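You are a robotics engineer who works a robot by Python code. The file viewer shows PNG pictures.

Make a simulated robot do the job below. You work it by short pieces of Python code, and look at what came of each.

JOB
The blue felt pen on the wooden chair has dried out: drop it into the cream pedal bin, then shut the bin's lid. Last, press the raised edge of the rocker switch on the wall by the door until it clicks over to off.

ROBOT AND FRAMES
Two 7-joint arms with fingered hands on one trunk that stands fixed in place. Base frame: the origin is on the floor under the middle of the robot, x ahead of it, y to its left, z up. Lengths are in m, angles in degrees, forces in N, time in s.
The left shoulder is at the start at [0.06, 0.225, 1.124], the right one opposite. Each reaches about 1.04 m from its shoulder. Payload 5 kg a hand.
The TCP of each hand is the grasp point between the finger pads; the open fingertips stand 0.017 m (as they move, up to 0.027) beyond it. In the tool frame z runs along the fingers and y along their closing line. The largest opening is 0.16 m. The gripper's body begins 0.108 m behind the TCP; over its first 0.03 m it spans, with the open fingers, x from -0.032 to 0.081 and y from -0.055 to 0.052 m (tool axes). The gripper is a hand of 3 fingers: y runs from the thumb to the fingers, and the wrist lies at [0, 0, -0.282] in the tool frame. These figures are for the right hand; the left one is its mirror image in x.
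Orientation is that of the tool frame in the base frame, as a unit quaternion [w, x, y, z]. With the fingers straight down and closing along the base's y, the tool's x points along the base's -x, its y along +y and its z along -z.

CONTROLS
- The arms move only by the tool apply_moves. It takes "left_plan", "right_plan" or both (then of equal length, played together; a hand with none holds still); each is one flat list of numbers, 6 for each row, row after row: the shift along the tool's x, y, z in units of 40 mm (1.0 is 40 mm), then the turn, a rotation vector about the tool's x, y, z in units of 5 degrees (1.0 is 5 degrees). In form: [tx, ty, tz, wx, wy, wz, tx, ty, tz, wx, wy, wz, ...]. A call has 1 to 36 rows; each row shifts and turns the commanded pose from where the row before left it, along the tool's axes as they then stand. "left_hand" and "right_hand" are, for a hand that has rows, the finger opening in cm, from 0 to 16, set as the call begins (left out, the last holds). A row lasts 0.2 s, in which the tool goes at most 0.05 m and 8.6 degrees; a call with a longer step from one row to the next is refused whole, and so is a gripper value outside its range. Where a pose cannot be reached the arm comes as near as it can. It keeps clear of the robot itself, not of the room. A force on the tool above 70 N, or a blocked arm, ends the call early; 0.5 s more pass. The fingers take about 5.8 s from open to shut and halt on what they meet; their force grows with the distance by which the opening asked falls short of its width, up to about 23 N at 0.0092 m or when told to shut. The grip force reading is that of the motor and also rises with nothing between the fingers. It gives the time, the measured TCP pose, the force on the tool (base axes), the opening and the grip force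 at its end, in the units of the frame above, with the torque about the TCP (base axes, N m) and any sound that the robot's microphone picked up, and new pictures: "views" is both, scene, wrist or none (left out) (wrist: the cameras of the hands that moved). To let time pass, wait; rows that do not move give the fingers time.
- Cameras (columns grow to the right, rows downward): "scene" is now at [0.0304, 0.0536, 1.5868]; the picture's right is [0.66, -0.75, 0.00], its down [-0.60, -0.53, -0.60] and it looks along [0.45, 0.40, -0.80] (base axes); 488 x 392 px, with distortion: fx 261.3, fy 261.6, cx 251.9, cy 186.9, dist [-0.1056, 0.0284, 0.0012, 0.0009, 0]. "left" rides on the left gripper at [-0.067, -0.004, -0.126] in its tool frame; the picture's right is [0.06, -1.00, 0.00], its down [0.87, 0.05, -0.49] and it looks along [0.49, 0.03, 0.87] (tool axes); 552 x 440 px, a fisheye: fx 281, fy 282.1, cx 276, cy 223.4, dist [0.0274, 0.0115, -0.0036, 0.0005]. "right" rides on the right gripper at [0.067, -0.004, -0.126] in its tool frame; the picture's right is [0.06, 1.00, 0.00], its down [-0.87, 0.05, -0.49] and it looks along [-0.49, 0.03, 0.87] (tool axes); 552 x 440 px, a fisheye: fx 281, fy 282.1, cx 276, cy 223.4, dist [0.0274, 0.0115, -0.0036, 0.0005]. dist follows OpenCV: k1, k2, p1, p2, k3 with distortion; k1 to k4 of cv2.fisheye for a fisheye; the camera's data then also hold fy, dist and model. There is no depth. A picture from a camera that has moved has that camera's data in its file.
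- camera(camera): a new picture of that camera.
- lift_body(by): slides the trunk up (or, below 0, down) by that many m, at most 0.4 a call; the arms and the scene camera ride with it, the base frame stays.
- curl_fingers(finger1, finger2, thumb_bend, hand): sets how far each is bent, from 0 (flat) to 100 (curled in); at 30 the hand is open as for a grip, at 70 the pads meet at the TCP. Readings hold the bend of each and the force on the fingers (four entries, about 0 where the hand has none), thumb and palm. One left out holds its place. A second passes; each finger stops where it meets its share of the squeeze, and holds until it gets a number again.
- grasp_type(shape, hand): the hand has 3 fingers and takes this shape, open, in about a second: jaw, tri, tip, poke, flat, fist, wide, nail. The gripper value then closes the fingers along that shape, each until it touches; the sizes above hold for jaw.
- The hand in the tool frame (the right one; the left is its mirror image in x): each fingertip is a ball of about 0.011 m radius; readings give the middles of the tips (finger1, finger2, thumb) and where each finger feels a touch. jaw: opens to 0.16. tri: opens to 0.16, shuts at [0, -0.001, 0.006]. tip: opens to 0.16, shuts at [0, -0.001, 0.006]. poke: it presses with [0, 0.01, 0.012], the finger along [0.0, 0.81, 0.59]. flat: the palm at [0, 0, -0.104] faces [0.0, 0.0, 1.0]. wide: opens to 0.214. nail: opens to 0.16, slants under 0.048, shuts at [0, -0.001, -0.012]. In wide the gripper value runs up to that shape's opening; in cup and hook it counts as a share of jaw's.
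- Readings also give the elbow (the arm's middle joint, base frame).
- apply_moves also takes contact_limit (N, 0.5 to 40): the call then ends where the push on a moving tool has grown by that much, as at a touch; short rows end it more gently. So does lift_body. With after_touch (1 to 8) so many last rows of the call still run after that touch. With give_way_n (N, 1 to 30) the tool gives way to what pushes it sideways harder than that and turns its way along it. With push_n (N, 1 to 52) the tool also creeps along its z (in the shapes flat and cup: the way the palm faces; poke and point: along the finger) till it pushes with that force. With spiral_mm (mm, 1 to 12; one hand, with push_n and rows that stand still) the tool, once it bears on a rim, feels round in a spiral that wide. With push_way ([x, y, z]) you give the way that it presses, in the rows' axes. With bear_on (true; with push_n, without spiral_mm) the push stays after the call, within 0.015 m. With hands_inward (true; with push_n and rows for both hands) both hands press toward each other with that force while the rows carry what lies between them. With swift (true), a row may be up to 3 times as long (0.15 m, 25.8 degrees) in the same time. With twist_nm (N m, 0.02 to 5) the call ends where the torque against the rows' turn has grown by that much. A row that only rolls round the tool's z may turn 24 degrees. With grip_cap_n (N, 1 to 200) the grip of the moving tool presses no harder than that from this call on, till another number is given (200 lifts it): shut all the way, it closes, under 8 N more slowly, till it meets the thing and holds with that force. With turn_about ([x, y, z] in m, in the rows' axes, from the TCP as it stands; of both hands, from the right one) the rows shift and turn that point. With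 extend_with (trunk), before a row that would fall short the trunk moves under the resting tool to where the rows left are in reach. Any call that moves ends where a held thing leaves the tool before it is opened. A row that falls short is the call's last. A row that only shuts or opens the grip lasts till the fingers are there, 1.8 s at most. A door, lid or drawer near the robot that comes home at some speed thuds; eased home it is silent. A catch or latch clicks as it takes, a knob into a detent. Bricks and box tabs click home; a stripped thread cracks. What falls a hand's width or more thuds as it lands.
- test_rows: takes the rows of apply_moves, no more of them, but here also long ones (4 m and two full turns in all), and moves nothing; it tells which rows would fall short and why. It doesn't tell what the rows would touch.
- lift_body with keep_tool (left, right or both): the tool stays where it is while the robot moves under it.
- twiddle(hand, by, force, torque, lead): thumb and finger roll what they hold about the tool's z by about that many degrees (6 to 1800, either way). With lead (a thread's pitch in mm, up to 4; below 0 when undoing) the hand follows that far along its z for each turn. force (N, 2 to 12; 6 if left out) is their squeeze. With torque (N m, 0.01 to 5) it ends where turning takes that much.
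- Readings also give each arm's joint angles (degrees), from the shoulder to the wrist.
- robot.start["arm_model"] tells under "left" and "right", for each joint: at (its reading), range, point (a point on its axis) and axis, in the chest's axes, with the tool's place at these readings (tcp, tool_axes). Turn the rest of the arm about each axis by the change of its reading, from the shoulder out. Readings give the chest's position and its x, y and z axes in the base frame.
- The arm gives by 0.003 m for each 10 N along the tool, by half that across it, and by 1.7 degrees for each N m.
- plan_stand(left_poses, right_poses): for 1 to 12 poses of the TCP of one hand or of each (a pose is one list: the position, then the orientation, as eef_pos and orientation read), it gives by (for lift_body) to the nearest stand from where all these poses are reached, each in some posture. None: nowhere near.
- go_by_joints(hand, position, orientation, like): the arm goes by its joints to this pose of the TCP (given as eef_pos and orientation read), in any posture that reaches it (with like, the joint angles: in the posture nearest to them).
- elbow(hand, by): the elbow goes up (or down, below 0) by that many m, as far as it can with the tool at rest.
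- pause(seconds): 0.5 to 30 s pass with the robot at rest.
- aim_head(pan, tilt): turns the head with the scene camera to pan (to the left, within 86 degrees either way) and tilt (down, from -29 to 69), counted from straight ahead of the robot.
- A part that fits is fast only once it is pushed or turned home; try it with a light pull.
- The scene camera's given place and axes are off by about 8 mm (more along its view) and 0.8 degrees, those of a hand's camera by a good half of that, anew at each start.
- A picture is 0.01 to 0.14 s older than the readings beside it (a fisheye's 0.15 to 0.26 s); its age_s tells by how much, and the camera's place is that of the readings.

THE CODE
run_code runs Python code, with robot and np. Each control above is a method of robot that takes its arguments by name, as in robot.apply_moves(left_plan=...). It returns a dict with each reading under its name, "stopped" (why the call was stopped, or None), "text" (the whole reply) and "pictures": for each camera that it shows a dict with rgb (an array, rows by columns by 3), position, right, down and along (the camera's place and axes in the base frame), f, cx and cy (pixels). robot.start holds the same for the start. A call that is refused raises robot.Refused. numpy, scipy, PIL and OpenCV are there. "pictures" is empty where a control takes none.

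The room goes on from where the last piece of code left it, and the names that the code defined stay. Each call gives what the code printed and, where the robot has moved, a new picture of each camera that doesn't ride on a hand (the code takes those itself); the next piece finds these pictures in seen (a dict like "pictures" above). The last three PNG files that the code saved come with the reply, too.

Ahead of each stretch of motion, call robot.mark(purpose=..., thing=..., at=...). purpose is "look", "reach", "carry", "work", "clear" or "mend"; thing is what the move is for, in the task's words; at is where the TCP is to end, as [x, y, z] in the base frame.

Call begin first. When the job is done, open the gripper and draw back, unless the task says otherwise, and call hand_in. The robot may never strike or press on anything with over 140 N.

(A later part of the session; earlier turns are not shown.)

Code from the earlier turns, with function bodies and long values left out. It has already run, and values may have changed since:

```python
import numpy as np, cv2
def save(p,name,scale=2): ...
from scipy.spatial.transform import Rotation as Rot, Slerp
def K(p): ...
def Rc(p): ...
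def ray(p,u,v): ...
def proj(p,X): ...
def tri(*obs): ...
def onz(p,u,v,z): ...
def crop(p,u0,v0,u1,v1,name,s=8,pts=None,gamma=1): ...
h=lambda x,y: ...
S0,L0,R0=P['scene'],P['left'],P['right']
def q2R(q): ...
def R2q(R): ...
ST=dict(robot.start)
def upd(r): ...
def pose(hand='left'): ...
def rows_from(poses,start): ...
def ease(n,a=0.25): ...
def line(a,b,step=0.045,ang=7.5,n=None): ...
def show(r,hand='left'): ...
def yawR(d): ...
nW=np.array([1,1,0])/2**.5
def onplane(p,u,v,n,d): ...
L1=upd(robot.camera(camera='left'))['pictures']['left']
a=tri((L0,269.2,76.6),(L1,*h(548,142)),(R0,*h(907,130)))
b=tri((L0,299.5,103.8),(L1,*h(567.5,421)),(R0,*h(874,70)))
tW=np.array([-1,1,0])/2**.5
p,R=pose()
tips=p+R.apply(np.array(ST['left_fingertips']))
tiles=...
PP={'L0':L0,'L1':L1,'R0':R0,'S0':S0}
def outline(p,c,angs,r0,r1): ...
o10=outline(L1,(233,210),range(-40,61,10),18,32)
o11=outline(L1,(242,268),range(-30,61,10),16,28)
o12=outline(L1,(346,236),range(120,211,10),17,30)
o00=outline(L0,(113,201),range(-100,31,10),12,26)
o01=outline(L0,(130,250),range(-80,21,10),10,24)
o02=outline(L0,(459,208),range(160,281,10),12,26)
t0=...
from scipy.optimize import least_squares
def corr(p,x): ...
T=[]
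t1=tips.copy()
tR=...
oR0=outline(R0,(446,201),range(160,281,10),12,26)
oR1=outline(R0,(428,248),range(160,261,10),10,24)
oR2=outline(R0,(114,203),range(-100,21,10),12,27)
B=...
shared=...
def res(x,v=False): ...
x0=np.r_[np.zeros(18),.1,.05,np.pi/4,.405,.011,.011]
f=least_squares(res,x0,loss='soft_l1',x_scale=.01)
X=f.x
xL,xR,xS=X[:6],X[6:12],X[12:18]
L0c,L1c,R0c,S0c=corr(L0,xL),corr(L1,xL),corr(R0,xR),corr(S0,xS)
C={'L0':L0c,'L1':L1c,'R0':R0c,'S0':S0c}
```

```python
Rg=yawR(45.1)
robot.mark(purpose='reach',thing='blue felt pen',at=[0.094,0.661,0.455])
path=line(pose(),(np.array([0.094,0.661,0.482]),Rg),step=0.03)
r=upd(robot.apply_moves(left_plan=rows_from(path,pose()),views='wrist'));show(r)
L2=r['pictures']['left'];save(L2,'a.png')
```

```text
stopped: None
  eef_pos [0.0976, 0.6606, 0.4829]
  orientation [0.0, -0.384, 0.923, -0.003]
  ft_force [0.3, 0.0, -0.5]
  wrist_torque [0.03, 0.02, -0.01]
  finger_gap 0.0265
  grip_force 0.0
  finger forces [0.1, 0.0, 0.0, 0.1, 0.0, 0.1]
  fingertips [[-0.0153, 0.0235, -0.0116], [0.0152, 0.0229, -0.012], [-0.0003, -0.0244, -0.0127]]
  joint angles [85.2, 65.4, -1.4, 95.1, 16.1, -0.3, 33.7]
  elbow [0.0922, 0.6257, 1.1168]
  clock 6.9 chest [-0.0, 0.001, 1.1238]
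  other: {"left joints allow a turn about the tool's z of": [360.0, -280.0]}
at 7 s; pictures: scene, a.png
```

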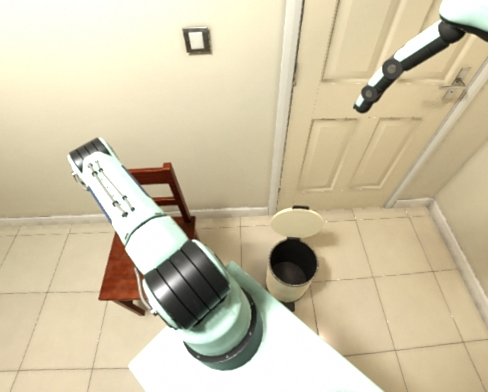

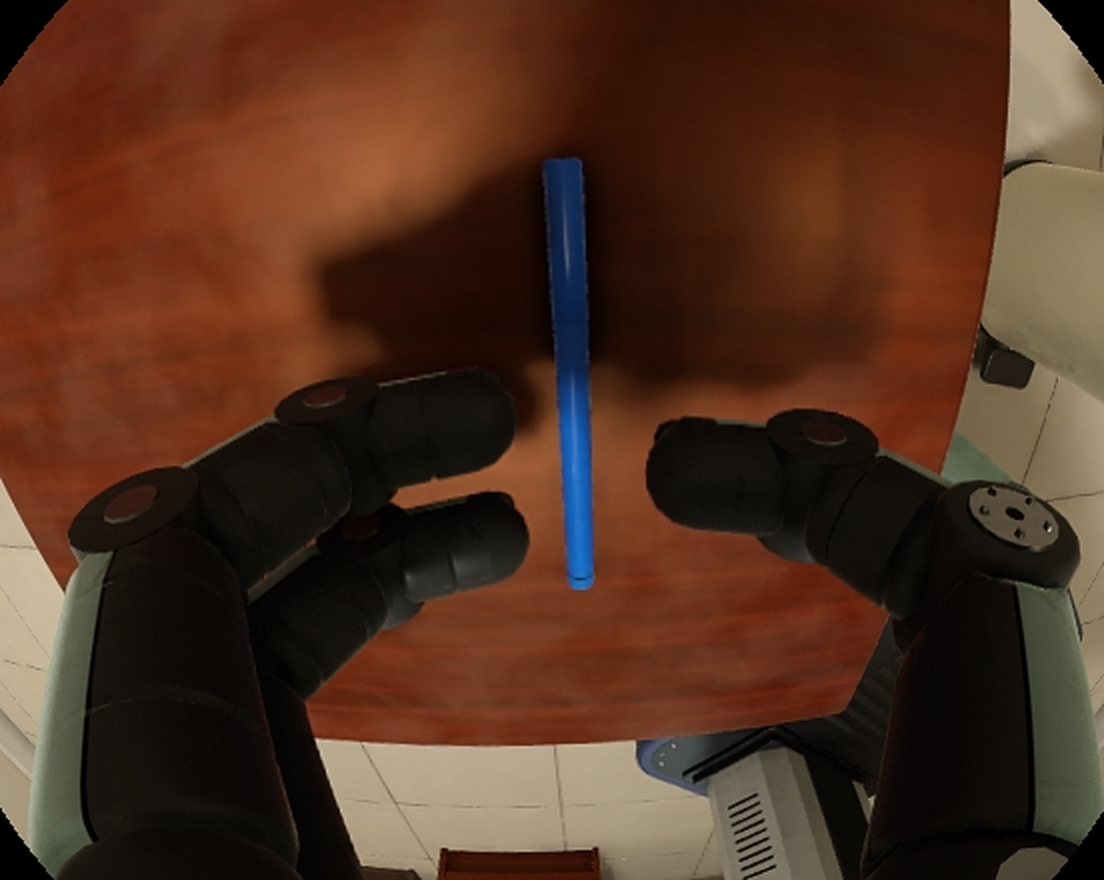

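```python
L2=upd(robot.camera(camera='left'))['pictures']['left'];L2c=corr(L2,xL)
p,R=pose();print(p)
for z in [0.445,0.45,0.455,0.46,0.465]:
    A=onz(L2c,*h(563,159),z+.005);Bb=onz(L2c,*h(581,588),z+.005)
    A0=onz(L1c,*h(548,142),z+.005);B0=onz(L1c,*h(567.5,421),z+.005)
    print(z,(A+Bb)/2,(A0+B0)/2,np.linalg.norm(A-Bb),np.linalg.norm(A0-B0),np.degrees(np.arctan2(*(A-Bb)[[1,0]])),R.inv().apply((A+Bb)/2-p))
    print('   ',onz(L2c,*h(552,745),z)@nW,onz(L1c,*h(552,585),z)@nW,onz(L2c,*h(982,322),z)@tW,onz(L1c,*h(834,222),z)@tW)
```

```text
[0.0976 0.6606 0.4829]
0.445 [0.0937 0.6601 0.45  ] [0.0917 0.6594 0.45  ] 0.13781718190587208 0.13628809372531142 44.959368104438795 [0.003  0.0026 0.0329]
    0.3502846286745248 0.3452915284500012 0.26273646438763226 0.2641654459565405
0.45 [0.0953 0.6618 0.455 ] [0.0926 0.6602 0.455 ] 0.13307485053501306 0.13364625052100207 44.95936810443879 [0.0007 0.0026 0.0279]
    0.35868024887223365 0.35000710544798874 0.26742660984958827 0.2667534681843665
0.455 [0.0969 0.6636 0.46  ] [0.0935 0.661  0.46  ] 0.12833251916415403 0.13100440731669277 44.95936810443878 [-0.0017  0.0027  0.0229]
    0.36707586906994266 0.3547226824459764 0.2721167553115443 0.26934149041219246
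0.46 [0.0986 0.6654 0.465 ] [0.0943 0.6619 0.465 ] 0.123590187793295 0.12836256411238325 44.95936810443878 [-0.0041  0.0028  0.0179]
    0.37547148926765156 0.359438259443964 0.2768069007735003 0.2719295126400185
0.465 [0.1002 0.6672 0.47  ] [0.0952 0.6627 0.47  ] 0.11884785642243598 0.12572072090807393 44.95936810443878 [-0.0065  0.0029  0.0129]
    0.3838671094653605 0.36415383644195154 0.2814970462354563 0.2745175348678445
at 7 s; pictures: none, as the robot has not moved
```

```python
p,R=pose()
tgt=p+R.apply([0.001,0.0025,0]);tgt[2]=0.455
r=upd(robot.apply_moves(left_plan=rows_from(line((p,R),(tgt,R),n=5),(p,R)),contact_limit=4));show(r)
r=upd(robot.apply_moves(left_plan=[0.]*6*5,push_n=3,views='wrist'));show(r);print(r['text'])
save(r['pictures']['left'],'a.png')
```

```text
stopped: None
  eef_pos [0.0935, 0.6625, 0.4539]
  orientation [0.001, -0.384, 0.923, -0.003]
  ft_force [0.0, 0.3, -0.2]
  wrist_torque [-0.03, 0.01, -0.04]
  finger_gap 0.0265
  grip_force 0.1
  finger forces [0.1, 0.0, 0.0, 0.1, 0.1, 0.1]
  fingertips [[-0.0153, 0.0235, -0.0116], [0.0152, 0.0229, -0.012], [-0.0003, -0.0244, -0.0127]]
  joint angles [85.6, 69.5, -1.3, 90.6, 15.9, 0.1, 33.4]
  elbow [0.0889, 0.6264, 1.0892]
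  clock 8.5 chest [-0.0001, 0.001, 1.1238]
  other: {"left joints allow a turn about the tool's z of": [360.0, -280.0]}
stopped: None
  eef_pos [0.0941, 0.6624, 0.4488]
  orientation [0.001, -0.384, 0.923, -0.003]
  ft_force [0.0, 0.3, 0.7]
  wrist_torque [0.0, 0.03, -0.01]
  finger_gap 0.0265
  grip_force 0.1
  finger forces [0.0, 0.0, 0.0, 0.0, 0.8, 0.1]
  fingertips [[-0.0153, 0.0235, -0.0116], [0.0152, 0.0229, -0.012], [-0.0003, -0.0244, -0.0127]]
  joint angles [85.6, 70.2, -1.3, 89.8, 15.9, 0.2, 33.4]
  elbow [0.0871, 0.6234, 1.0832]
  clock 9.8 chest [-0.0001, 0.0009, 1.1238]
  other: {'left_mean force': [0.14, -0.18, -0.02], 'left_touch': [None, None, [0.0, -0.0252, -0.001]], 'right_mean force': [-0.01, -0.03, 0.14], "left joints allow a turn about the tool's z of": [360.0, -280.0]}
clock: 9.8
left_eef_pos: [0.0941, 0.6624, 0.4488]
left_orientation: [0.001, -0.384, 0.923, -0.003]
left_ft_force: [0.0, 0.3, 0.7]
left_mean force: [0.14, -0.18, -0.02]
left_wrist_torque: [0.0, 0.03, -0.01]
left_finger_gap: 0.0265
left_grip_force: 0.1
left_shape: nail
left_bend: [69.0, 69.0, 54.0]
left_finger forces: [0.0, 0.0, 0.0, 0.0, 0.8, 0.1]
left_fingertips: [[-0.0153, 0.0235, -0.0116], [0.0152, 0.0229, -0.012], [-0.0003, -0.0244, -0.0127]]
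left_touch: [-, -, [0.0, -0.0252, -0.001]]
left_joint angles: [85.6, 70.2, -1.3, 89.8, 15.9, 0.2, 33.4]
left_elbow: [0.0871, 0.6234, 1.0832]
right_eef_pos: [0.3648, 0.0445, 1.3819]
right_orientation: [-0.001, 0.0, 1.0, 0.0]
right_ft_force: [0.6, 0.4, 0.6]
right_mean force: [-0.01, -0.03, 0.14]
right_wrist_torque: [0.01, 0.0, -0.01]
right_finger_gap: 0.1601
right_grip_force: 0.1
right_shape: jaw
right_bend: [30.0, 30.0, 30.0]
right_finger forces: [0.0, 0.0, 0.1, 0.0, 0.0, 0.0]
right_fingertips: [[0.0151, 0.09, 0.0071], [-0.0145, 0.0905, 0.0069], [0.0002, -0.0922, 0.0047]]
right_joint angles: [-65.4, 21.8, -16.0, 66.3, -59.9, 138.1, -94.2]
right_elbow: [0.1462, -0.1951, 1.518]
left joints allow a turn about the tool's z of: [360.0, -280.0]
trunk travel left (down, up): [-0.512, 0.078]
chest position: [-0.0001, 0.0009, 1.1238]
chest axes: [[1.0, 0.0, 0.0], [0.0, 1.0, -0.0002], [0.0, 0.0002, 1.0]]
head pan, tilt: [41.5, 52.9]
at 10 s; pictures: scene, a.png
```

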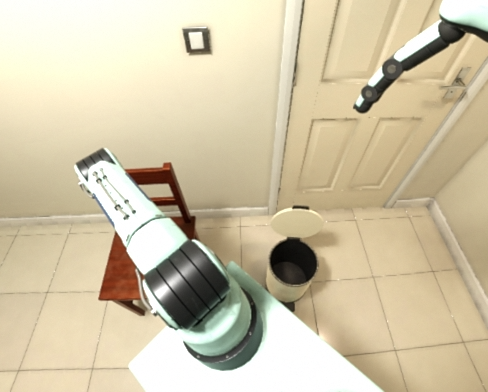

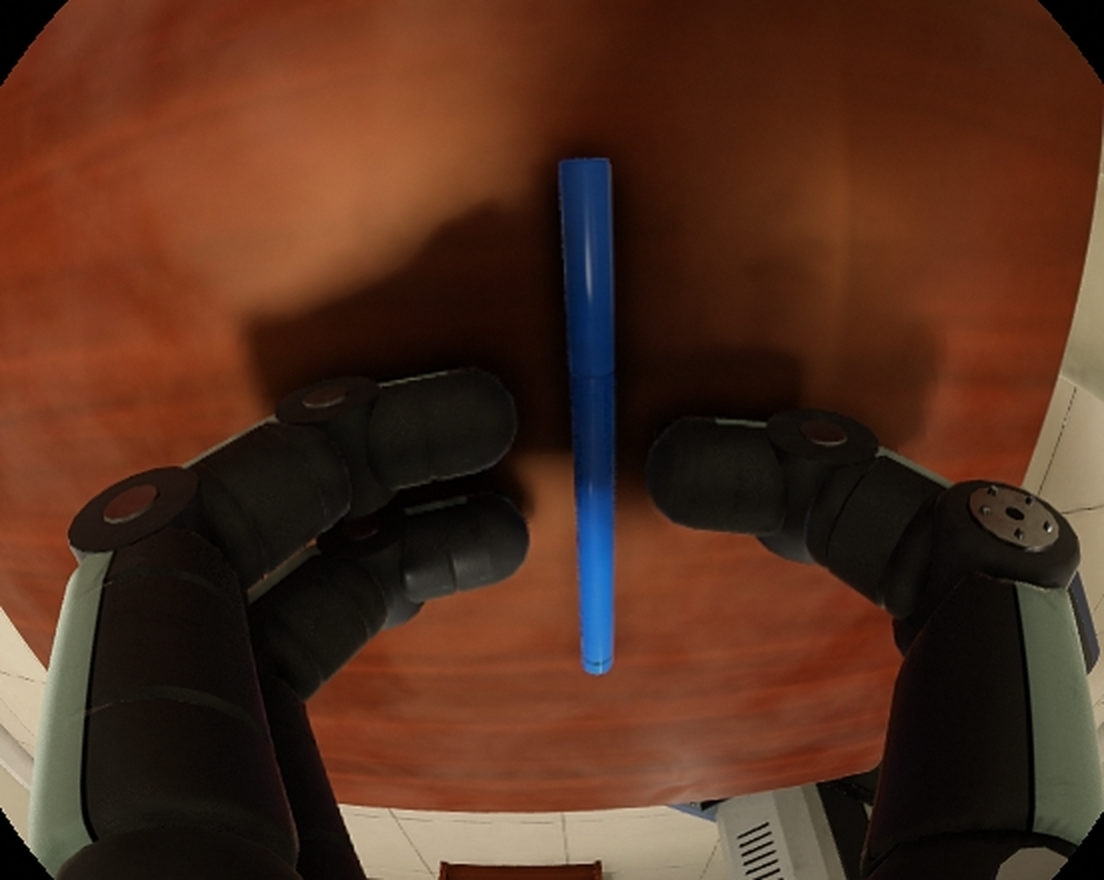

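```python
r=upd(robot.apply_moves(left_plan=[0.]*6*2,push_n=3));show(r)
r=upd(robot.apply_moves(left_plan=[0.]*6*5,push_n=3,left_hand=0,grip_cap_n=5,views='wrist'));show(r)
save(r['pictures']['left'],'a.png')
```

```text
stopped: None
  eef_pos [0.0941, 0.6626, 0.4485]
  orientation [0.001, -0.384, 0.923, -0.003]
  ft_force [-0.2, 0.0, 1.6]
  wrist_torque [-0.03, 0.0, 0.0]
  finger_gap 0.0266
  grip_force 0.0
  finger forces [0.3, 0.3, 0.0, 0.1, 1.6, 0.0]
  fingertips [[-0.0153, 0.0235, -0.0116], [0.0152, 0.0229, -0.012], [-0.0003, -0.0244, -0.0127]]
  joint angles [85.6, 70.3, -1.3, 89.7, 15.9, 0.2, 33.3]
  elbow [0.0871, 0.6234, 1.0832]
  clock 10.3 chest [-0.0001, 0.0007, 1.1239]
  other: {'left_mean force': [0.34, -0.12, 0.42], 'left_touch': [None, [0.0151, 0.023, -0.002], [-0.0001, -0.0251, -0.0019]], 'right_mean force': [0.03, -0.53, -0.06], "left joints allow a turn about the tool's z of": [360.0, -280.0]}
stopped: None
  eef_pos [0.0947, 0.6644, 0.4484]
  orientation [0.001, -0.384, 0.923, -0.003]
  ft_force [-0.9, -0.6, 2.9]
  wrist_torque [0.02, -0.03, -0.02]
  finger_gap 0.0035
  grip_force 5.0
  finger forces [2.4, 1.9, 0.1, 0.0, 4.2, 0.1]
  fingertips [[-0.0151, 0.0106, -0.0122], [0.0152, 0.0109, -0.012], [-0.0002, -0.0134, -0.014]]
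  joint angles [85.6, 70.3, -1.3, 89.7, 15.9, 0.2, 33.4]
  elbow [0.0871, 0.6234, 1.0832]
  clock 12.8 chest [-0.0001, 0.0007, 1.1238]
  other: {'left_mean force': [-0.23, -0.36, 3.1], 'left_touch': [[-0.0151, 0.0024, -0.0077], [0.0152, 0.0023, -0.0078], [-0.0005, -0.005, -0.0082]], 'right_mean force': [-0.24, 0.47, -0.03], "left joints allow a turn about the tool's z of": [360.0, -280.0]}
at 13 s; pictures: scene, a.png
```

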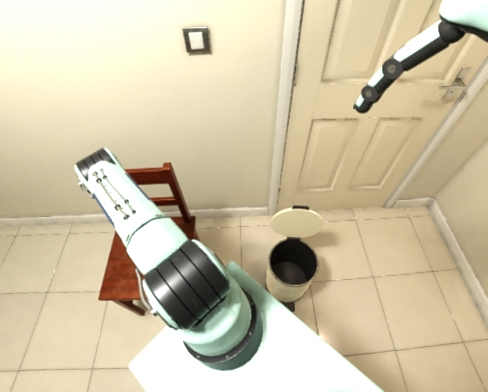

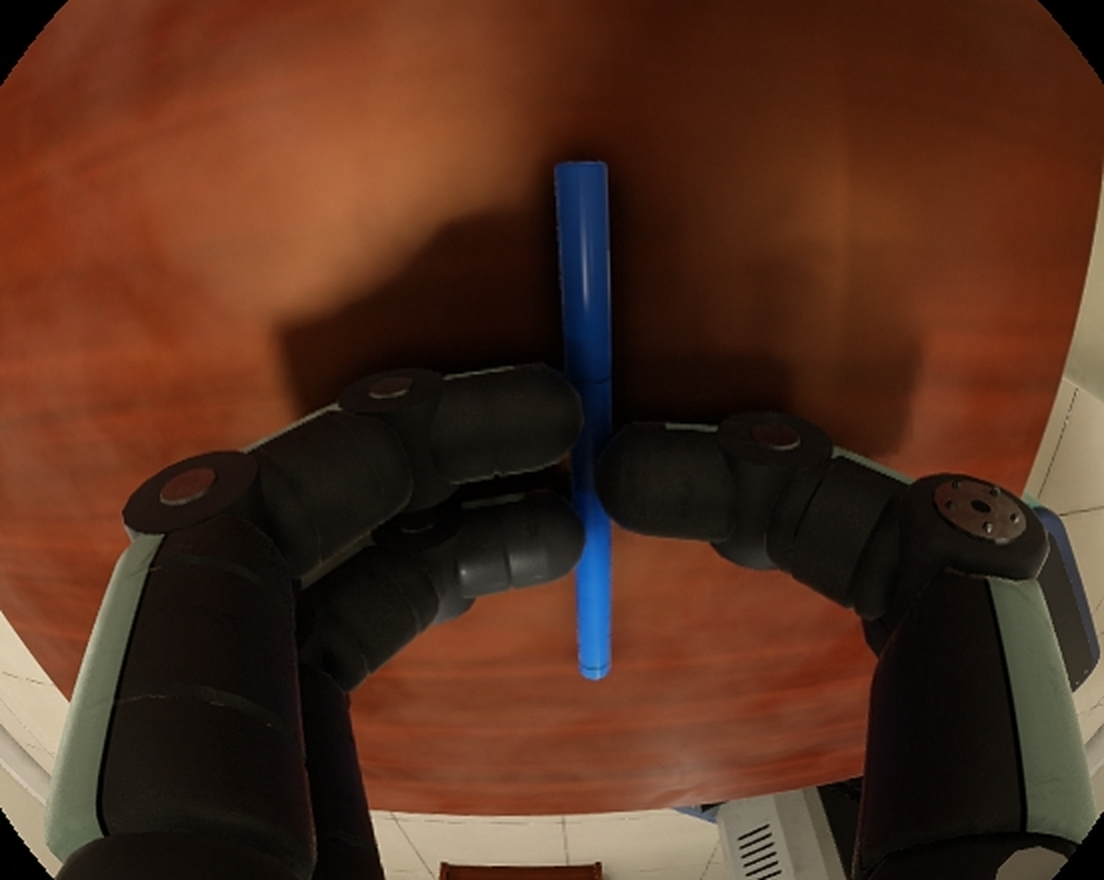

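```python
robot.mark(purpose='carry',thing='blue felt pen',at=[0.50,0.205,0.36])
r=upd(robot.apply_moves(left_plan=[0,0,-0.1,0,0,0]+[0,0,-0.2,0,0,0]*5,views='wrist'));show(r)
save(r['pictures']['left'],'a.png')
# bin geometry with the calibrated cameras
rimS=[(268.5,258),(271,270),(278,280),(287,285),(295,286),(305,284),(314,276),(318,263),(316,253),(309,244),(277,243),(271,250)]
rimR=[(288,132),(290,144),(297,153.5),(306,158.5),(316,159.5),(341,144),(345,130),(341,118),(332,108),(318,104),(303,106.5),(292,117)]
for z in [0.33,0.35,0.37,0.39,0.41]:
    o=[]
    for c,pts in((S0c,rimS),(R0c,rimR)):
        Q=np.array([onz(c,*q,z) for q in pts])[:,:2]
        s=np.linalg.lstsq(np.c_[2*Q,np.ones(len(Q))],(Q**2).sum(1),rcond=None)[0];o+=[s[0],s[1],np.sqrt(s[2]+s[0]**2+s[1]**2)]
    print(z,np.array(o))
print('hinge',tri((S0c,286.5,237),(R0c,338,153.5)),tri((S0c,300.5,238),(R0c,324.5,161)))
print('tab',tri((S0c,292,206.5),(R0c,355.5,178.5)),tri((S0c,308.7,207.5),(R0c,337,188.7)))
```

```text
stopped: None
  eef_pos [0.094, 0.6644, 0.4917]
  orientation [0.001, -0.385, 0.923, -0.002]
  ft_force [0.1, -0.4, -0.4]
  wrist_torque [0.03, -0.02, 0.02]
  finger_gap 0.0029
  grip_force 4.8
  finger forces [1.3, 1.2, 0.0, 0.0, 2.7, 0.0]
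  fingertips [[-0.0151, 0.0106, -0.0122], [0.0156, 0.0106, -0.013], [-0.0002, -0.0134, -0.014]]
  joint angles [85.5, 64.0, -1.2, 96.4, 16.1, -0.3, 33.3]
  elbow [0.0884, 0.628, 1.1275]
  clock 14.3 chest [-0.0001, 0.0009, 1.1238]
  other: {'left_touch': [[-0.0171, 0.0018, -0.0055], [0.0167, 0.0022, -0.0051], [-0.0007, -0.0054, -0.0044]], "left joints allow a turn about the tool's z of": [360.0, -280.0]}
0.33 [0.5192 0.2189 0.1234 0.5173 0.2172 0.1213]
0.35 [0.5114 0.2161 0.1214 0.5136 0.2142 0.1192]
0.37 [0.5036 0.2133 0.1194 0.5098 0.2111 0.1172]
0.39 [0.4958 0.2106 0.1174 0.5061 0.2081 0.1151]
0.41 [0.488  0.2078 0.1154 0.5023 0.205  0.113 ]
hinge (array([0.6019, 0.3247, 0.3239]), array([0.0004, 0.0004])) (array([0.6344, 0.2633, 0.3483]), array([0.0011, 0.0011]))
tab (array([0.6189, 0.3396, 0.5844]), array([0.0008, 0.0008])) (array([0.6635, 0.279 , 0.5856]), array([0.0017, 0.0017]))
at 14 s; pictures: scene, a.png
```

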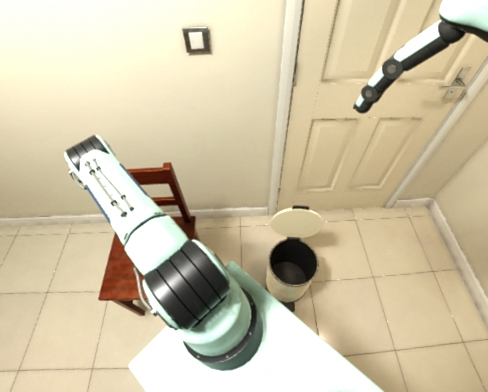

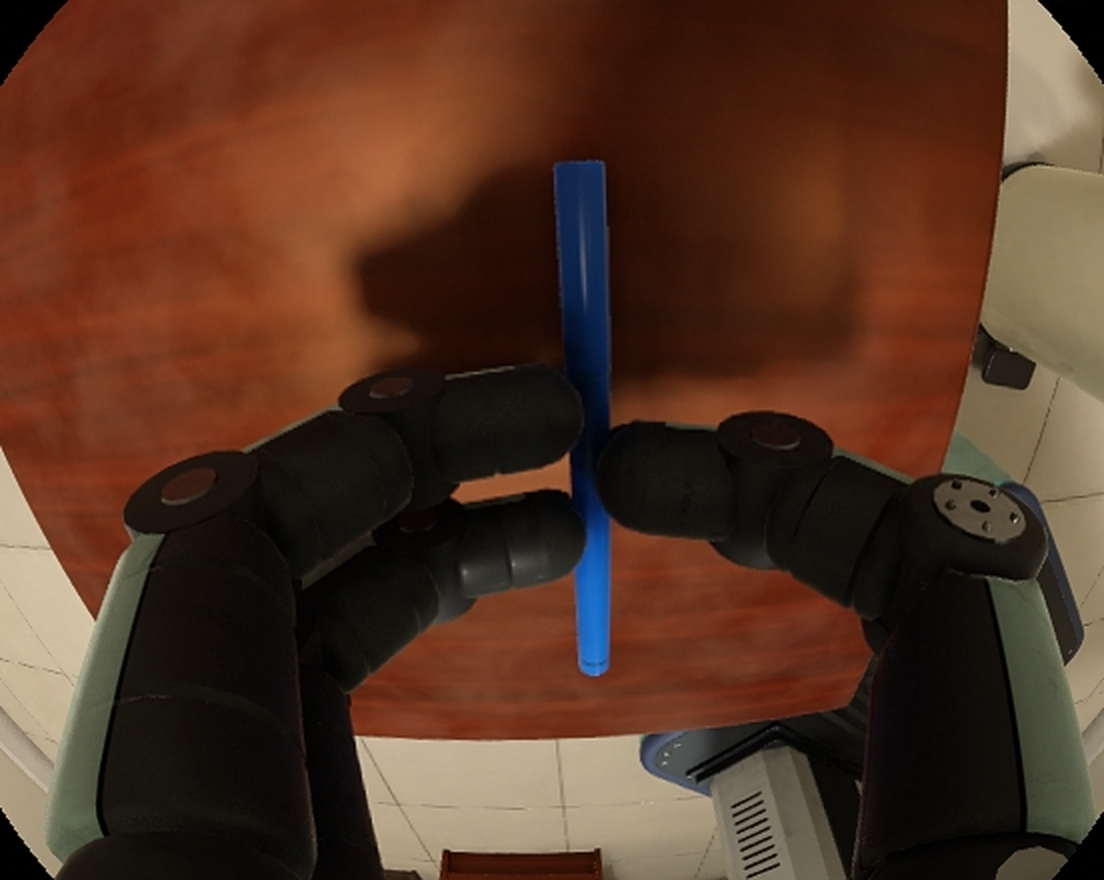

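```python
from scipy.special import comb
def bez(ctrl,Ra,Rb,step=0.04,ang=7.5):
    ctrl=np.array(ctrl,float);k=len(ctrl)-1;t=np.linspace(0,1,400)
    Q=sum(comb(k,i)*((1-t)**(k-i)*t**i)[:,None]*ctrl[i] for i in range(k+1))
    s=np.r_[0,np.cumsum(np.linalg.norm(np.diff(Q,axis=0),axis=1))];D=s[-1];A=np.degrees((Ra.inv()*Rb).magnitude());n=2
    while True:
        m=np.diff(np.r_[0,ease(n)]).max()
        if m*D<=step and m*A<=ang:break
        n+=1
    sl=Slerp([0,1],Rot.concatenate([Ra,Rb]))
    return [(np.array([np.interp(e*D,s,Q[:,j]) for j in range(3)]),sl(min(e,1))) for e in ease(n)]
p,R=pose()
Rb=yawR(-53)
bb=np.array([np.cos(np.radians(37)),np.sin(np.radians(37)),0]);aa=np.array([-bb[1],bb[0],0])
def tiltR(phi): return Rot.from_rotvec(-aa*np.radians(phi))*Rb
print(tiltR(45).as_matrix().T)
path=bez([p,p+[0.02,-0.04,0.08],[0.43,0.26,0.57],[0.503,0.208,0.49]],R,Rb,step=0.04)
print(len(path))
rest=[(np.array([0.507,0.21,0.33]),Rb),(np.array([0.53,0.23,0.63]),Rb),(np.array([0.64,0.31,0.63]),Rb),(np.array([0.64,0.31,0.56]),Rb),(np.array([0.49,0.2,0.50]),tiltR(25)),(np.array([0.43,0.15,0.34]),tiltR(50))]
print(robot.test_rows(left_plan=rows_from(path+rest,(p,R)))['text'])
```

```text
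[[-0.6018  0.7986 -0.    ]
 [ 0.5647  0.4255  0.7071]
 [ 0.5647  0.4255 -0.7071]]
20
left hand would fall short: row 26 (row 26: joint 2 at its end (1 is at the shoulder); short by 0.05 m and 7.0 degrees; the last pose is in reach with the trunk moved by -0.1 m; with extend_with the robot looks for a place from which the rows are in reach)
left fingertips at the last pose, as now bent (base frame): [[0.435, 0.134, 0.355], [0.417, 0.158, 0.355], [0.413, 0.136, 0.338]]
at 14 s; pictures: scene
```

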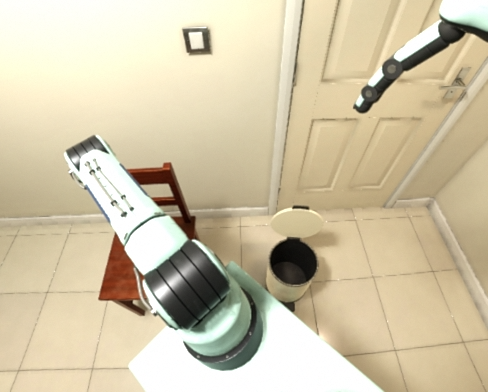

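```python
robot.mark(purpose='carry',thing='blue felt pen',at=[0.51,0.212,0.33])
r=upd(robot.apply_moves(left_plan=rows_from(path,(p,R))));show(r)
L3=upd(robot.camera(camera='left'))['pictures']['left'];save(L3,'a.png');L3c=corr(L3,xL)
R3=robot.camera(camera='right')['pictures']['right'];save(R3,'b.png')
```

```text
stopped: None
  eef_pos [0.5018, 0.2065, 0.4893]
  orientation [-0.001, 0.446, 0.895, 0.002]
  ft_force [-0.1, 0.8, -0.3]
  wrist_torque [0.0, 0.0, 0.01]
  finger_gap 0.0028
  grip_force 5.1
  finger forces [1.2, 1.2, 0.0, 0.1, 2.8, 0.0]
  fingertips [[-0.0151, 0.0106, -0.0122], [0.0156, 0.0106, -0.013], [-0.0002, -0.0134, -0.014]]
  joint angles [-4.5, 85.7, -20.4, 95.5, 29.8, 0.0, 9.8]
  elbow [0.4625, 0.2092, 1.1264]
  clock 18.8 chest [-0.0001, 0.0007, 1.1238]
  other: {'left_touch': [[-0.0165, 0.0027, -0.0057], [0.0175, 0.0013, -0.0061], [-0.0008, -0.0053, -0.0058]], "left joints allow a turn about the tool's z of": [360.0, -290.0]}
at 19 s; pictures: scene, a.png, b.png
```

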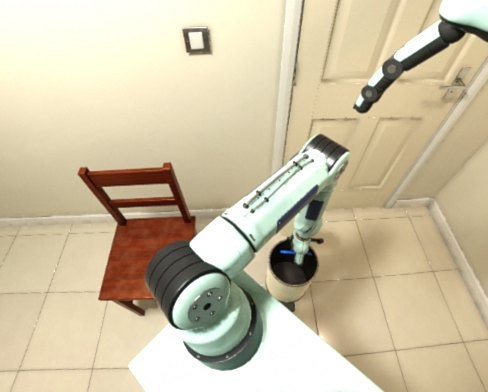

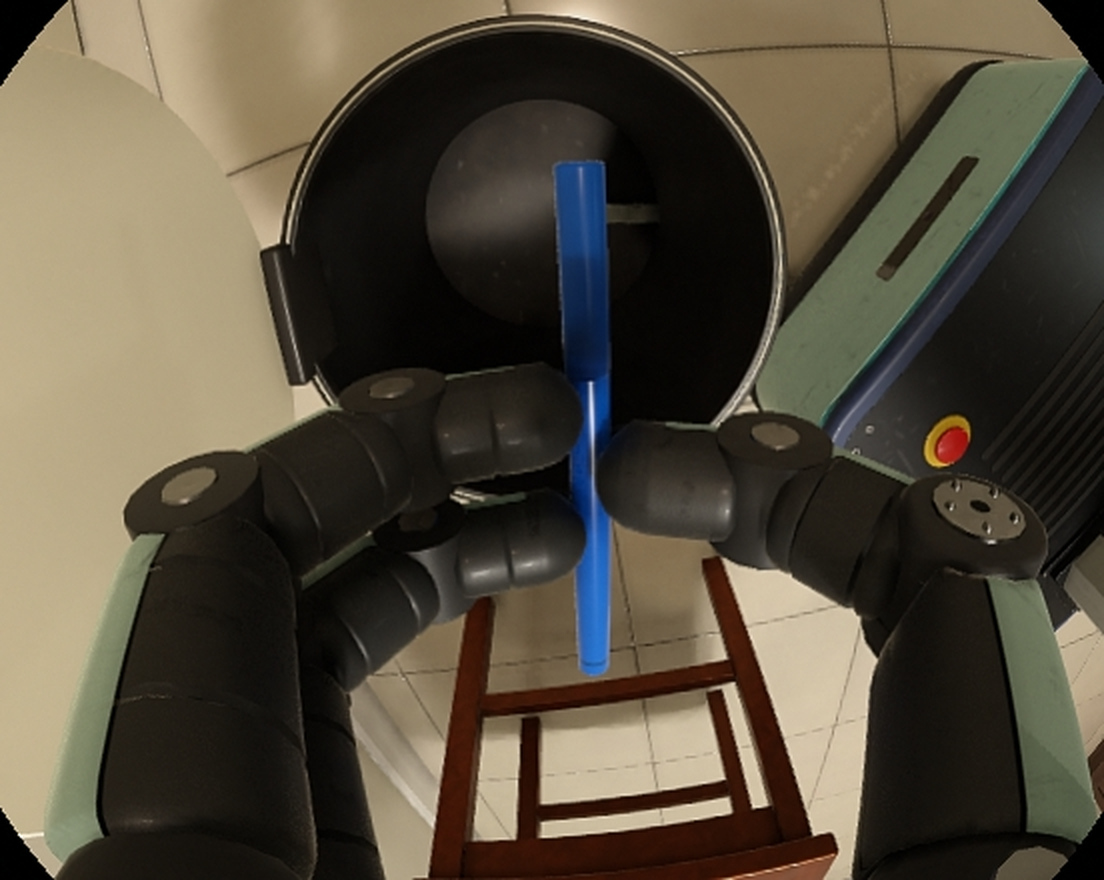

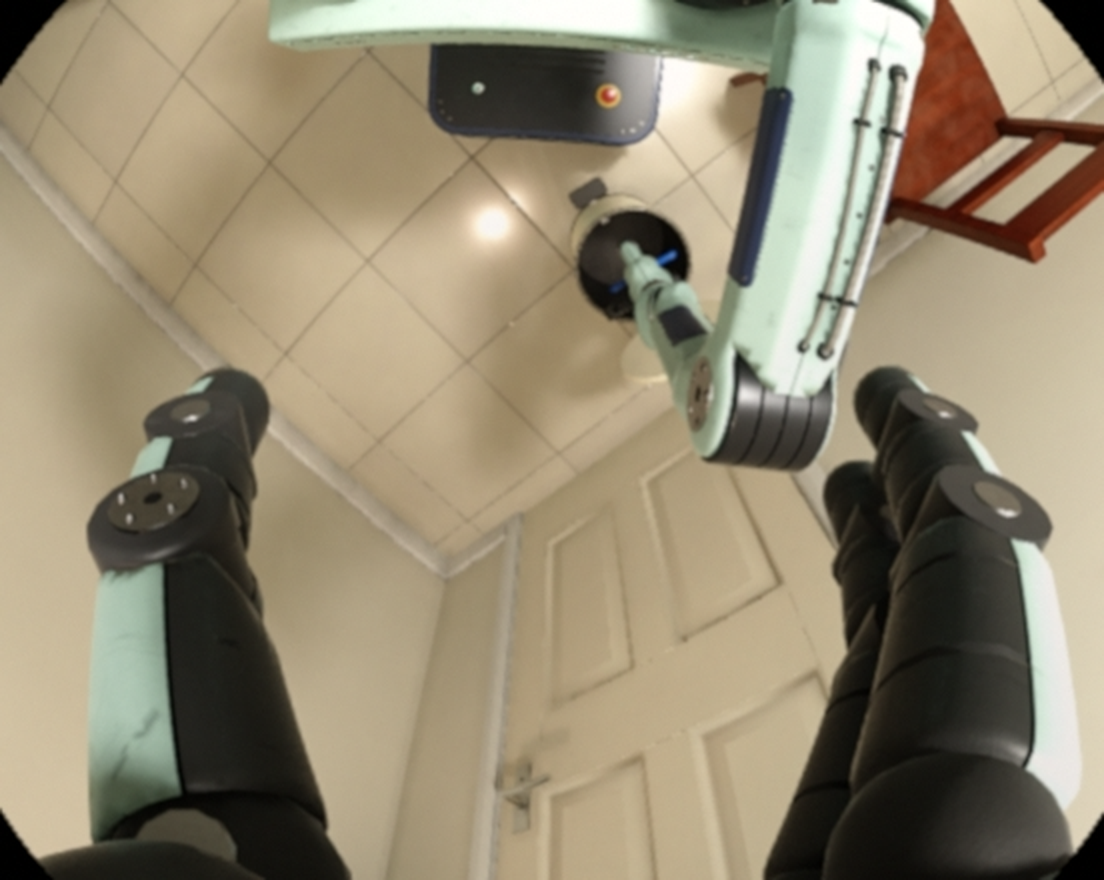

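```python
def circ(c,pts,z):
    Q=np.array([onz(c,*q,z) for q in pts])[:,:2]
    s=np.linalg.lstsq(np.c_[2*Q,np.ones(len(Q))],(Q**2).sum(1),rcond=None)[0];return np.array([s[0],s[1],np.sqrt(s[2]+s[0]**2+s[1]**2)])
rimL=[h(*q) for q in [(281,240),(308,144),(380,66),(510,15),(600,22),(679,54),(752,134),(787,250),(772,345),(735,412),(325,405)]]
for z in [0.32,0.33,0.34,0.35,0.36]:
    print(z,circ(L3c,rimL,z),circ(S0c,rimS,z),circ(R0c,rimR,z),onz(L3c,*h(275,248),z+.005),onz(L3c,*h(301,382),z+.005))
print(tri((L3c,*h(268,250)),(S0c,300.5,238),(R0c,324.5,161)),tri((L3c,*h(295,384)),(S0c,286.5,237),(R0c,338,153.5)))
crop(L3,110,0,410,260,'a.png',4,pts=rimL,gamma=.6)
```

```text
0.32 [0.5177 0.2193 0.1367] [0.5231 0.2202 0.1244] [0.5192 0.2187 0.1223] [0.6453 0.2692 0.325 ] [0.6009 0.3321 0.325 ]
0.33 [0.5187 0.2171 0.1318] [0.5192 0.2189 0.1234] [0.5173 0.2172 0.1213] [0.6416 0.2651 0.335 ] [0.5988 0.3258 0.335 ]
0.34 [0.5196 0.2149 0.127 ] [0.5153 0.2175 0.1224] [0.5154 0.2157 0.1203] [0.638  0.2611 0.345 ] [0.5968 0.3195 0.345 ]
0.35 [0.5206 0.2127 0.1222] [0.5114 0.2161 0.1214] [0.5136 0.2142 0.1192] [0.6344 0.2571 0.355 ] [0.5948 0.3132 0.355 ]
0.36 [0.5215 0.2105 0.1174] [0.5075 0.2147 0.1204] [0.5117 0.2126 0.1182] [0.6308 0.253  0.365 ] [0.5928 0.3069 0.365 ]
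(array([0.638 , 0.2642, 0.3436]), array([0.0034, 0.0017, 0.0023])) (array([0.597 , 0.3215, 0.3423]), array([0.0035, 0.0031, 0.0016]))
at 19 s; pictures: a.png
```

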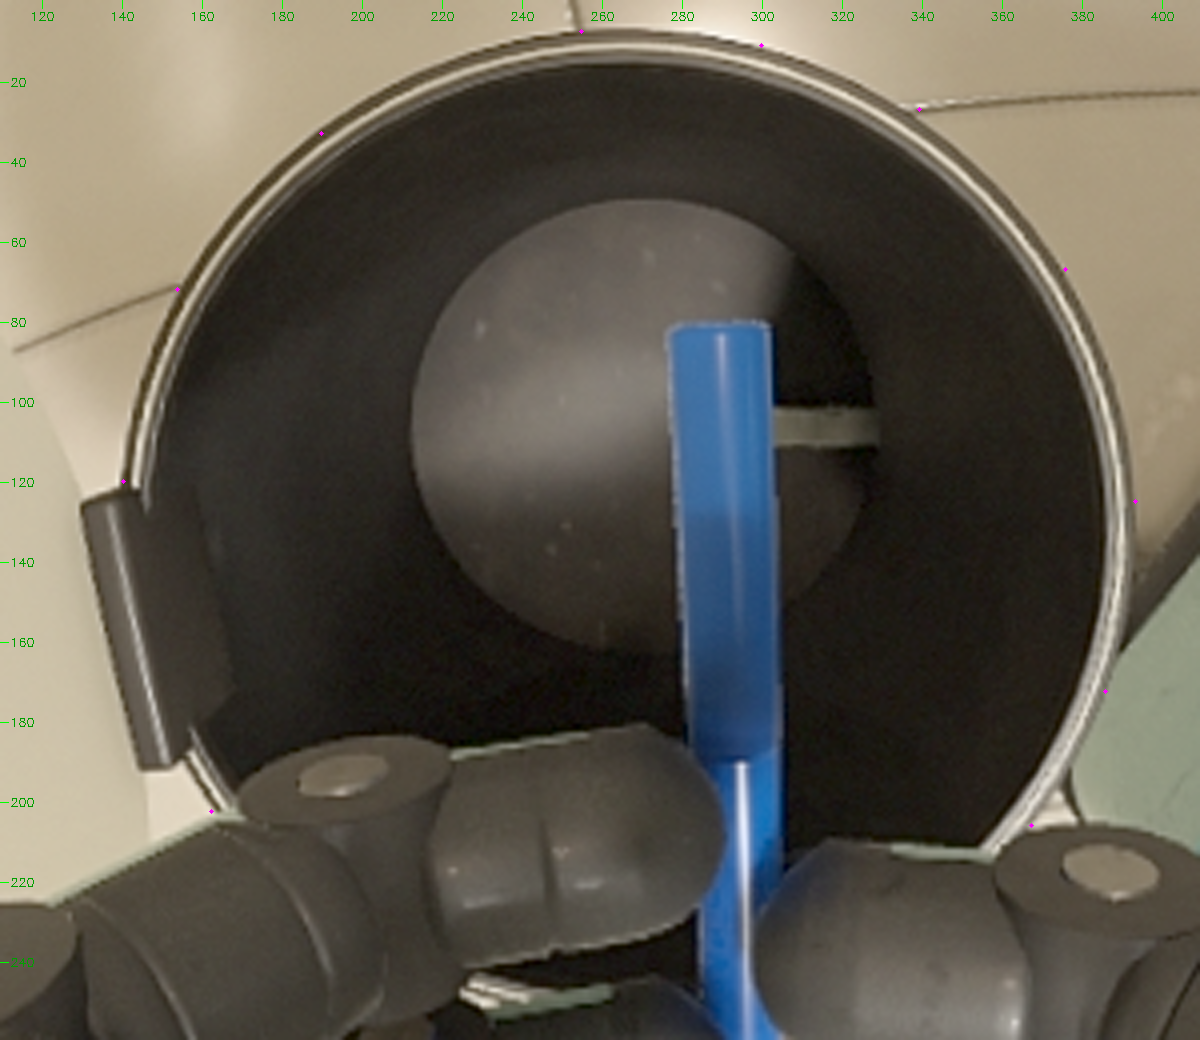

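```python
Rb=yawR(-54.8)
bb=np.array([np.cos(np.radians(35.2)),np.sin(np.radians(35.2)),0]);aa=np.array([-bb[1],bb[0],0])
r=upd(robot.apply_moves(left_plan=rows_from(line(pose(),(np.array([0.514,0.211,0.32]),Rb),step=0.035),pose()),views='wrist'));show(r)
L4=r['pictures']['left'];save(L4,'a.png')
if r['stopped'] is None:
    robot.mark(purpose='clear',thing='blue felt pen',at=[0.514,0.211,0.32])
    r=upd(robot.apply_moves(left_plan=[0.]*6,left_hand=4.5));show(r)
    L5=upd(robot.camera(camera='left'))['pictures']['left'];L5c=corr(L5,xL);crop(L5,0,0,552,440,'b.png',2,gamma=.6)
```

```text
stopped: None
  eef_pos [0.513, 0.2071, 0.3194]
  orientation [0.001, 0.46, 0.888, -0.002]
  ft_force [-0.3, 0.1, -0.1]
  wrist_torque [0.0, -0.01, 0.02]
  finger_gap 0.0016
  grip_force 5.0
  finger forces [1.9, 1.5, 0.0, 0.0, 3.7, 0.0]
  fingertips [[-0.0151, 0.0106, -0.0122], [0.0156, 0.0106, -0.013], [0.0002, -0.0138, -0.0126]]
  joint angles [2.4, 111.7, -26.7, 60.2, 27.3, 11.5, 9.9]
  elbow [0.4175, 0.1924, 0.9442]
  clock 20.4 chest [-0.0, 0.0008, 1.1239]
  other: {'left_touch': [[-0.0138, 0.0027, -0.0044], [0.0173, 0.0019, -0.0058], [0.0001, -0.0052, -0.0056]], "left joints allow a turn about the tool's z of": [250.0, -190.0]}
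stopped: None
  eef_pos [0.5133, 0.207, 0.3198]
  orientation [0.003, 0.46, 0.888, -0.001]
  ft_force [-0.5, 0.3, -0.1]
  wrist_torque [-0.01, -0.04, 0.0]
  finger_gap 0.0472
  grip_force 0.0
  finger forces [0.1, 0.1, 0.1, 0.1, 0.0, 0.1]
  fingertips [[-0.0154, 0.0336, -0.0125], [0.0153, 0.0323, -0.0122], [-0.0004, -0.0354, -0.0118]]
  joint angles [2.4, 111.6, -26.5, 60.4, 27.3, 11.1, 9.8]
  elbow [0.4203, 0.198, 0.9445]
  clock 22.0 chest [-0.0, 0.0007, 1.1238]
  other: {'left_mean force': [-0.11, 0.05, -0.13], 'right_mean force': [-0.04, -0.17, -0.03], "left joints allow a turn about the tool's z of": [250.0, -190.0], 'heard': 'thud'}
at 22 s; pictures: scene, a.png, b.png
```

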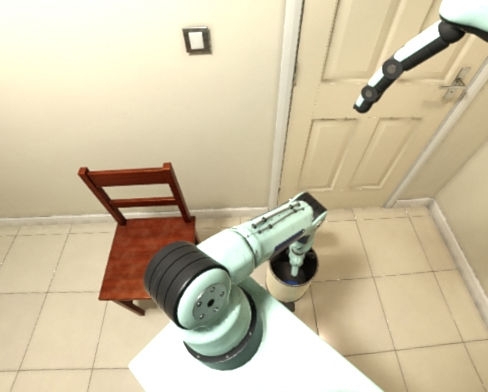

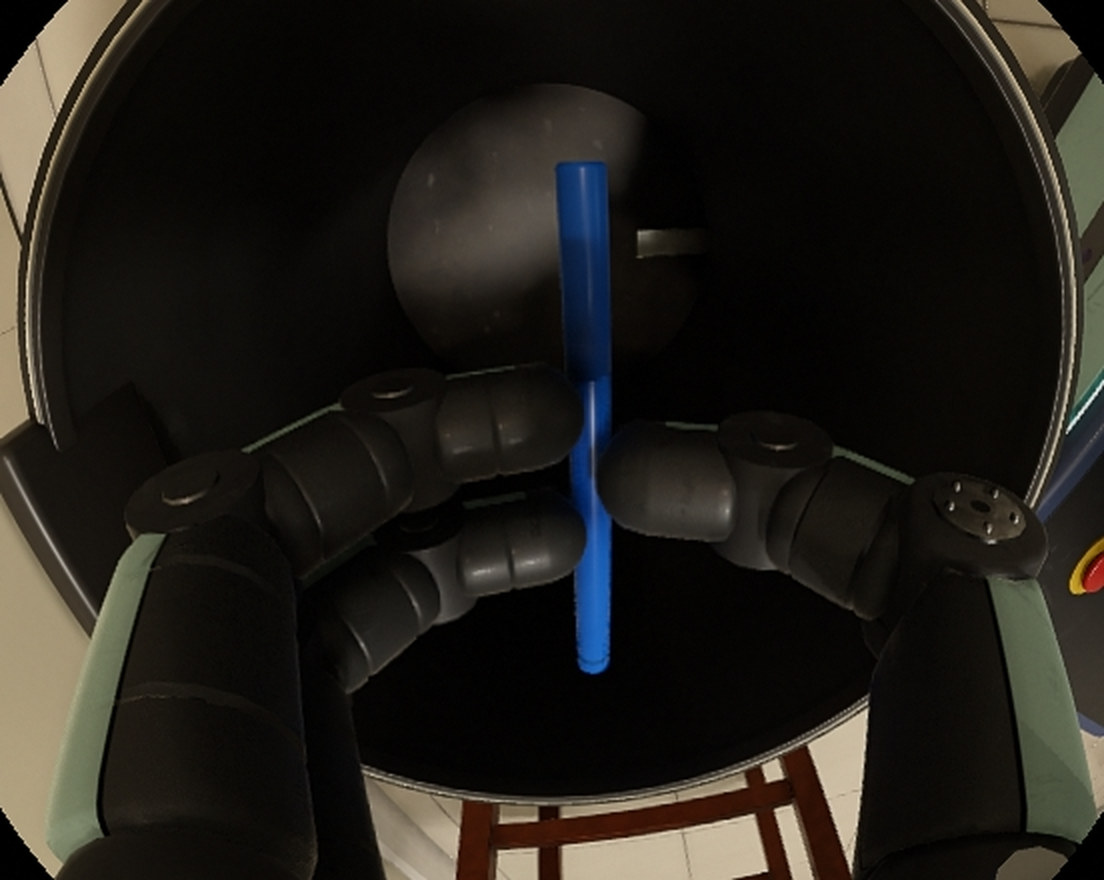

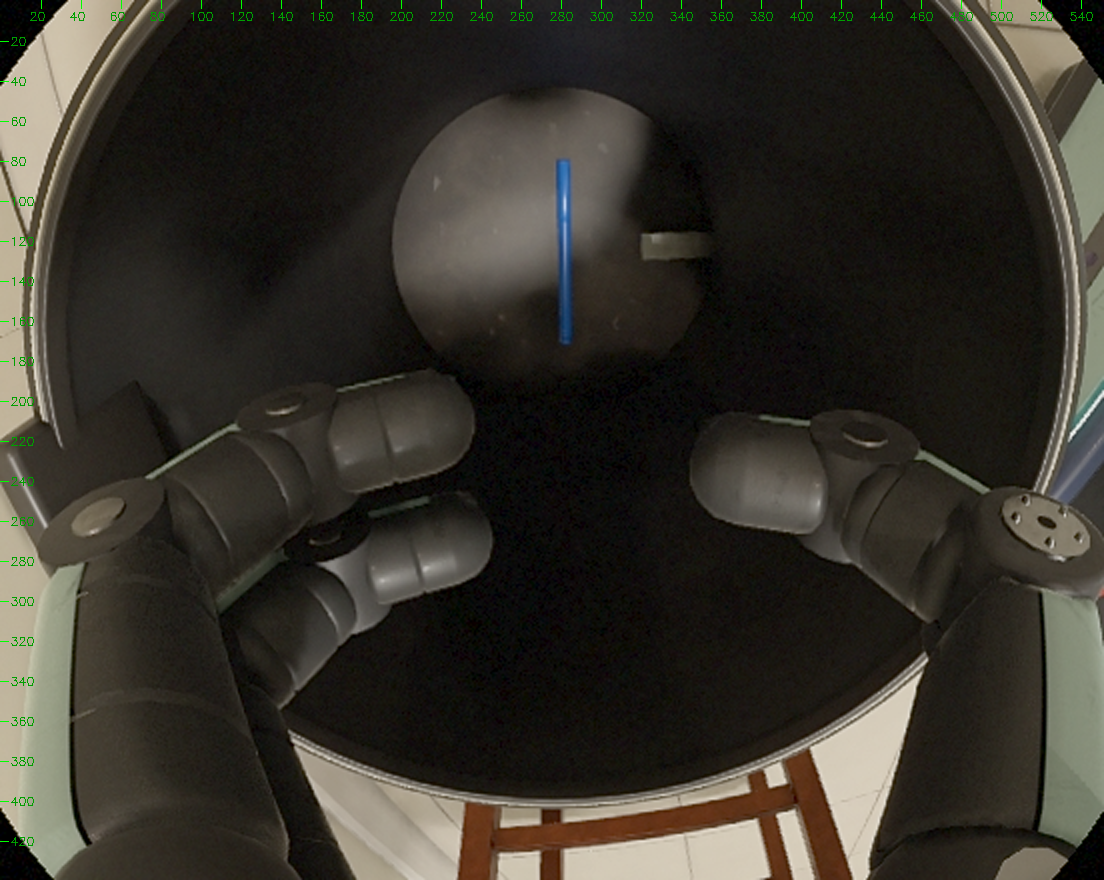

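```python
rimL5=[h(*q) for q in [(122,0),(78,72),(36,205),(22,320),(36,420),(464,803),(550,809),(680,794),(810,748),(920,682),(1070,440),(1087,320),(1076,200),(1045,110),(985,10)]]
for z in [0.33,0.335,0.34,0.345,0.35]:
    print(z,circ(L3c,rimL,z),circ(L5c,rimL5,z))
Cb=np.array([0.519,0.214,0])
def sz(s,z,a=0): return Cb+bb*s+aa*a+[0,0,z]
p,R=pose()
robot.mark(purpose='reach',thing="bin's lid",at=[0.641,0.302,0.56])
path=bez([p,sz(-0.005,0.62),sz(0.03,0.67),sz(0.15,0.64)],R,Rb,step=0.04)
r=upd(robot.apply_moves(left_plan=rows_from(path,(p,R))));show(r)
L6=upd(robot.camera(camera='left'))['pictures']['left'];L6c=corr(L6,xL);save(L6,'a.png')
```

```text
0.33 [0.5187 0.2171 0.1318] [0.5116 0.2231 0.1469]
0.335 [0.5192 0.216  0.1294] [0.5136 0.2199 0.1397]
0.34 [0.5196 0.2149 0.127 ] [0.5157 0.2167 0.1326]
0.345 [0.5201 0.2138 0.1246] [0.5178 0.2135 0.1255]
0.35 [0.5206 0.2127 0.1222] [0.5198 0.2104 0.1183]
stopped: None
  eef_pos [0.6425, 0.3031, 0.6402]
  orientation [-0.001, 0.462, 0.887, -0.001]
  ft_force [0.3, 1.0, 0.2]
  wrist_torque [-0.01, 0.01, 0.02]
  finger_gap 0.047
  grip_force 0.1
  finger forces [0.0, 0.0, 0.0, 0.1, 0.0, 0.1]
  fingertips [[-0.0154, 0.0336, -0.0125], [0.0153, 0.0323, -0.0122], [-0.0002, -0.0352, -0.0131]]
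  joint angles [-7.0, 73.4, -33.7, 81.5, 16.2, 34.2, 0.8]
  elbow [0.4551, 0.2306, 1.2127]
  clock 25.2 chest [0.0001, 0.0006, 1.1258]
  other: {"left joints allow a turn about the tool's z of": [220.0, -210.0]}
at 25 s; pictures: scene, a.png
```

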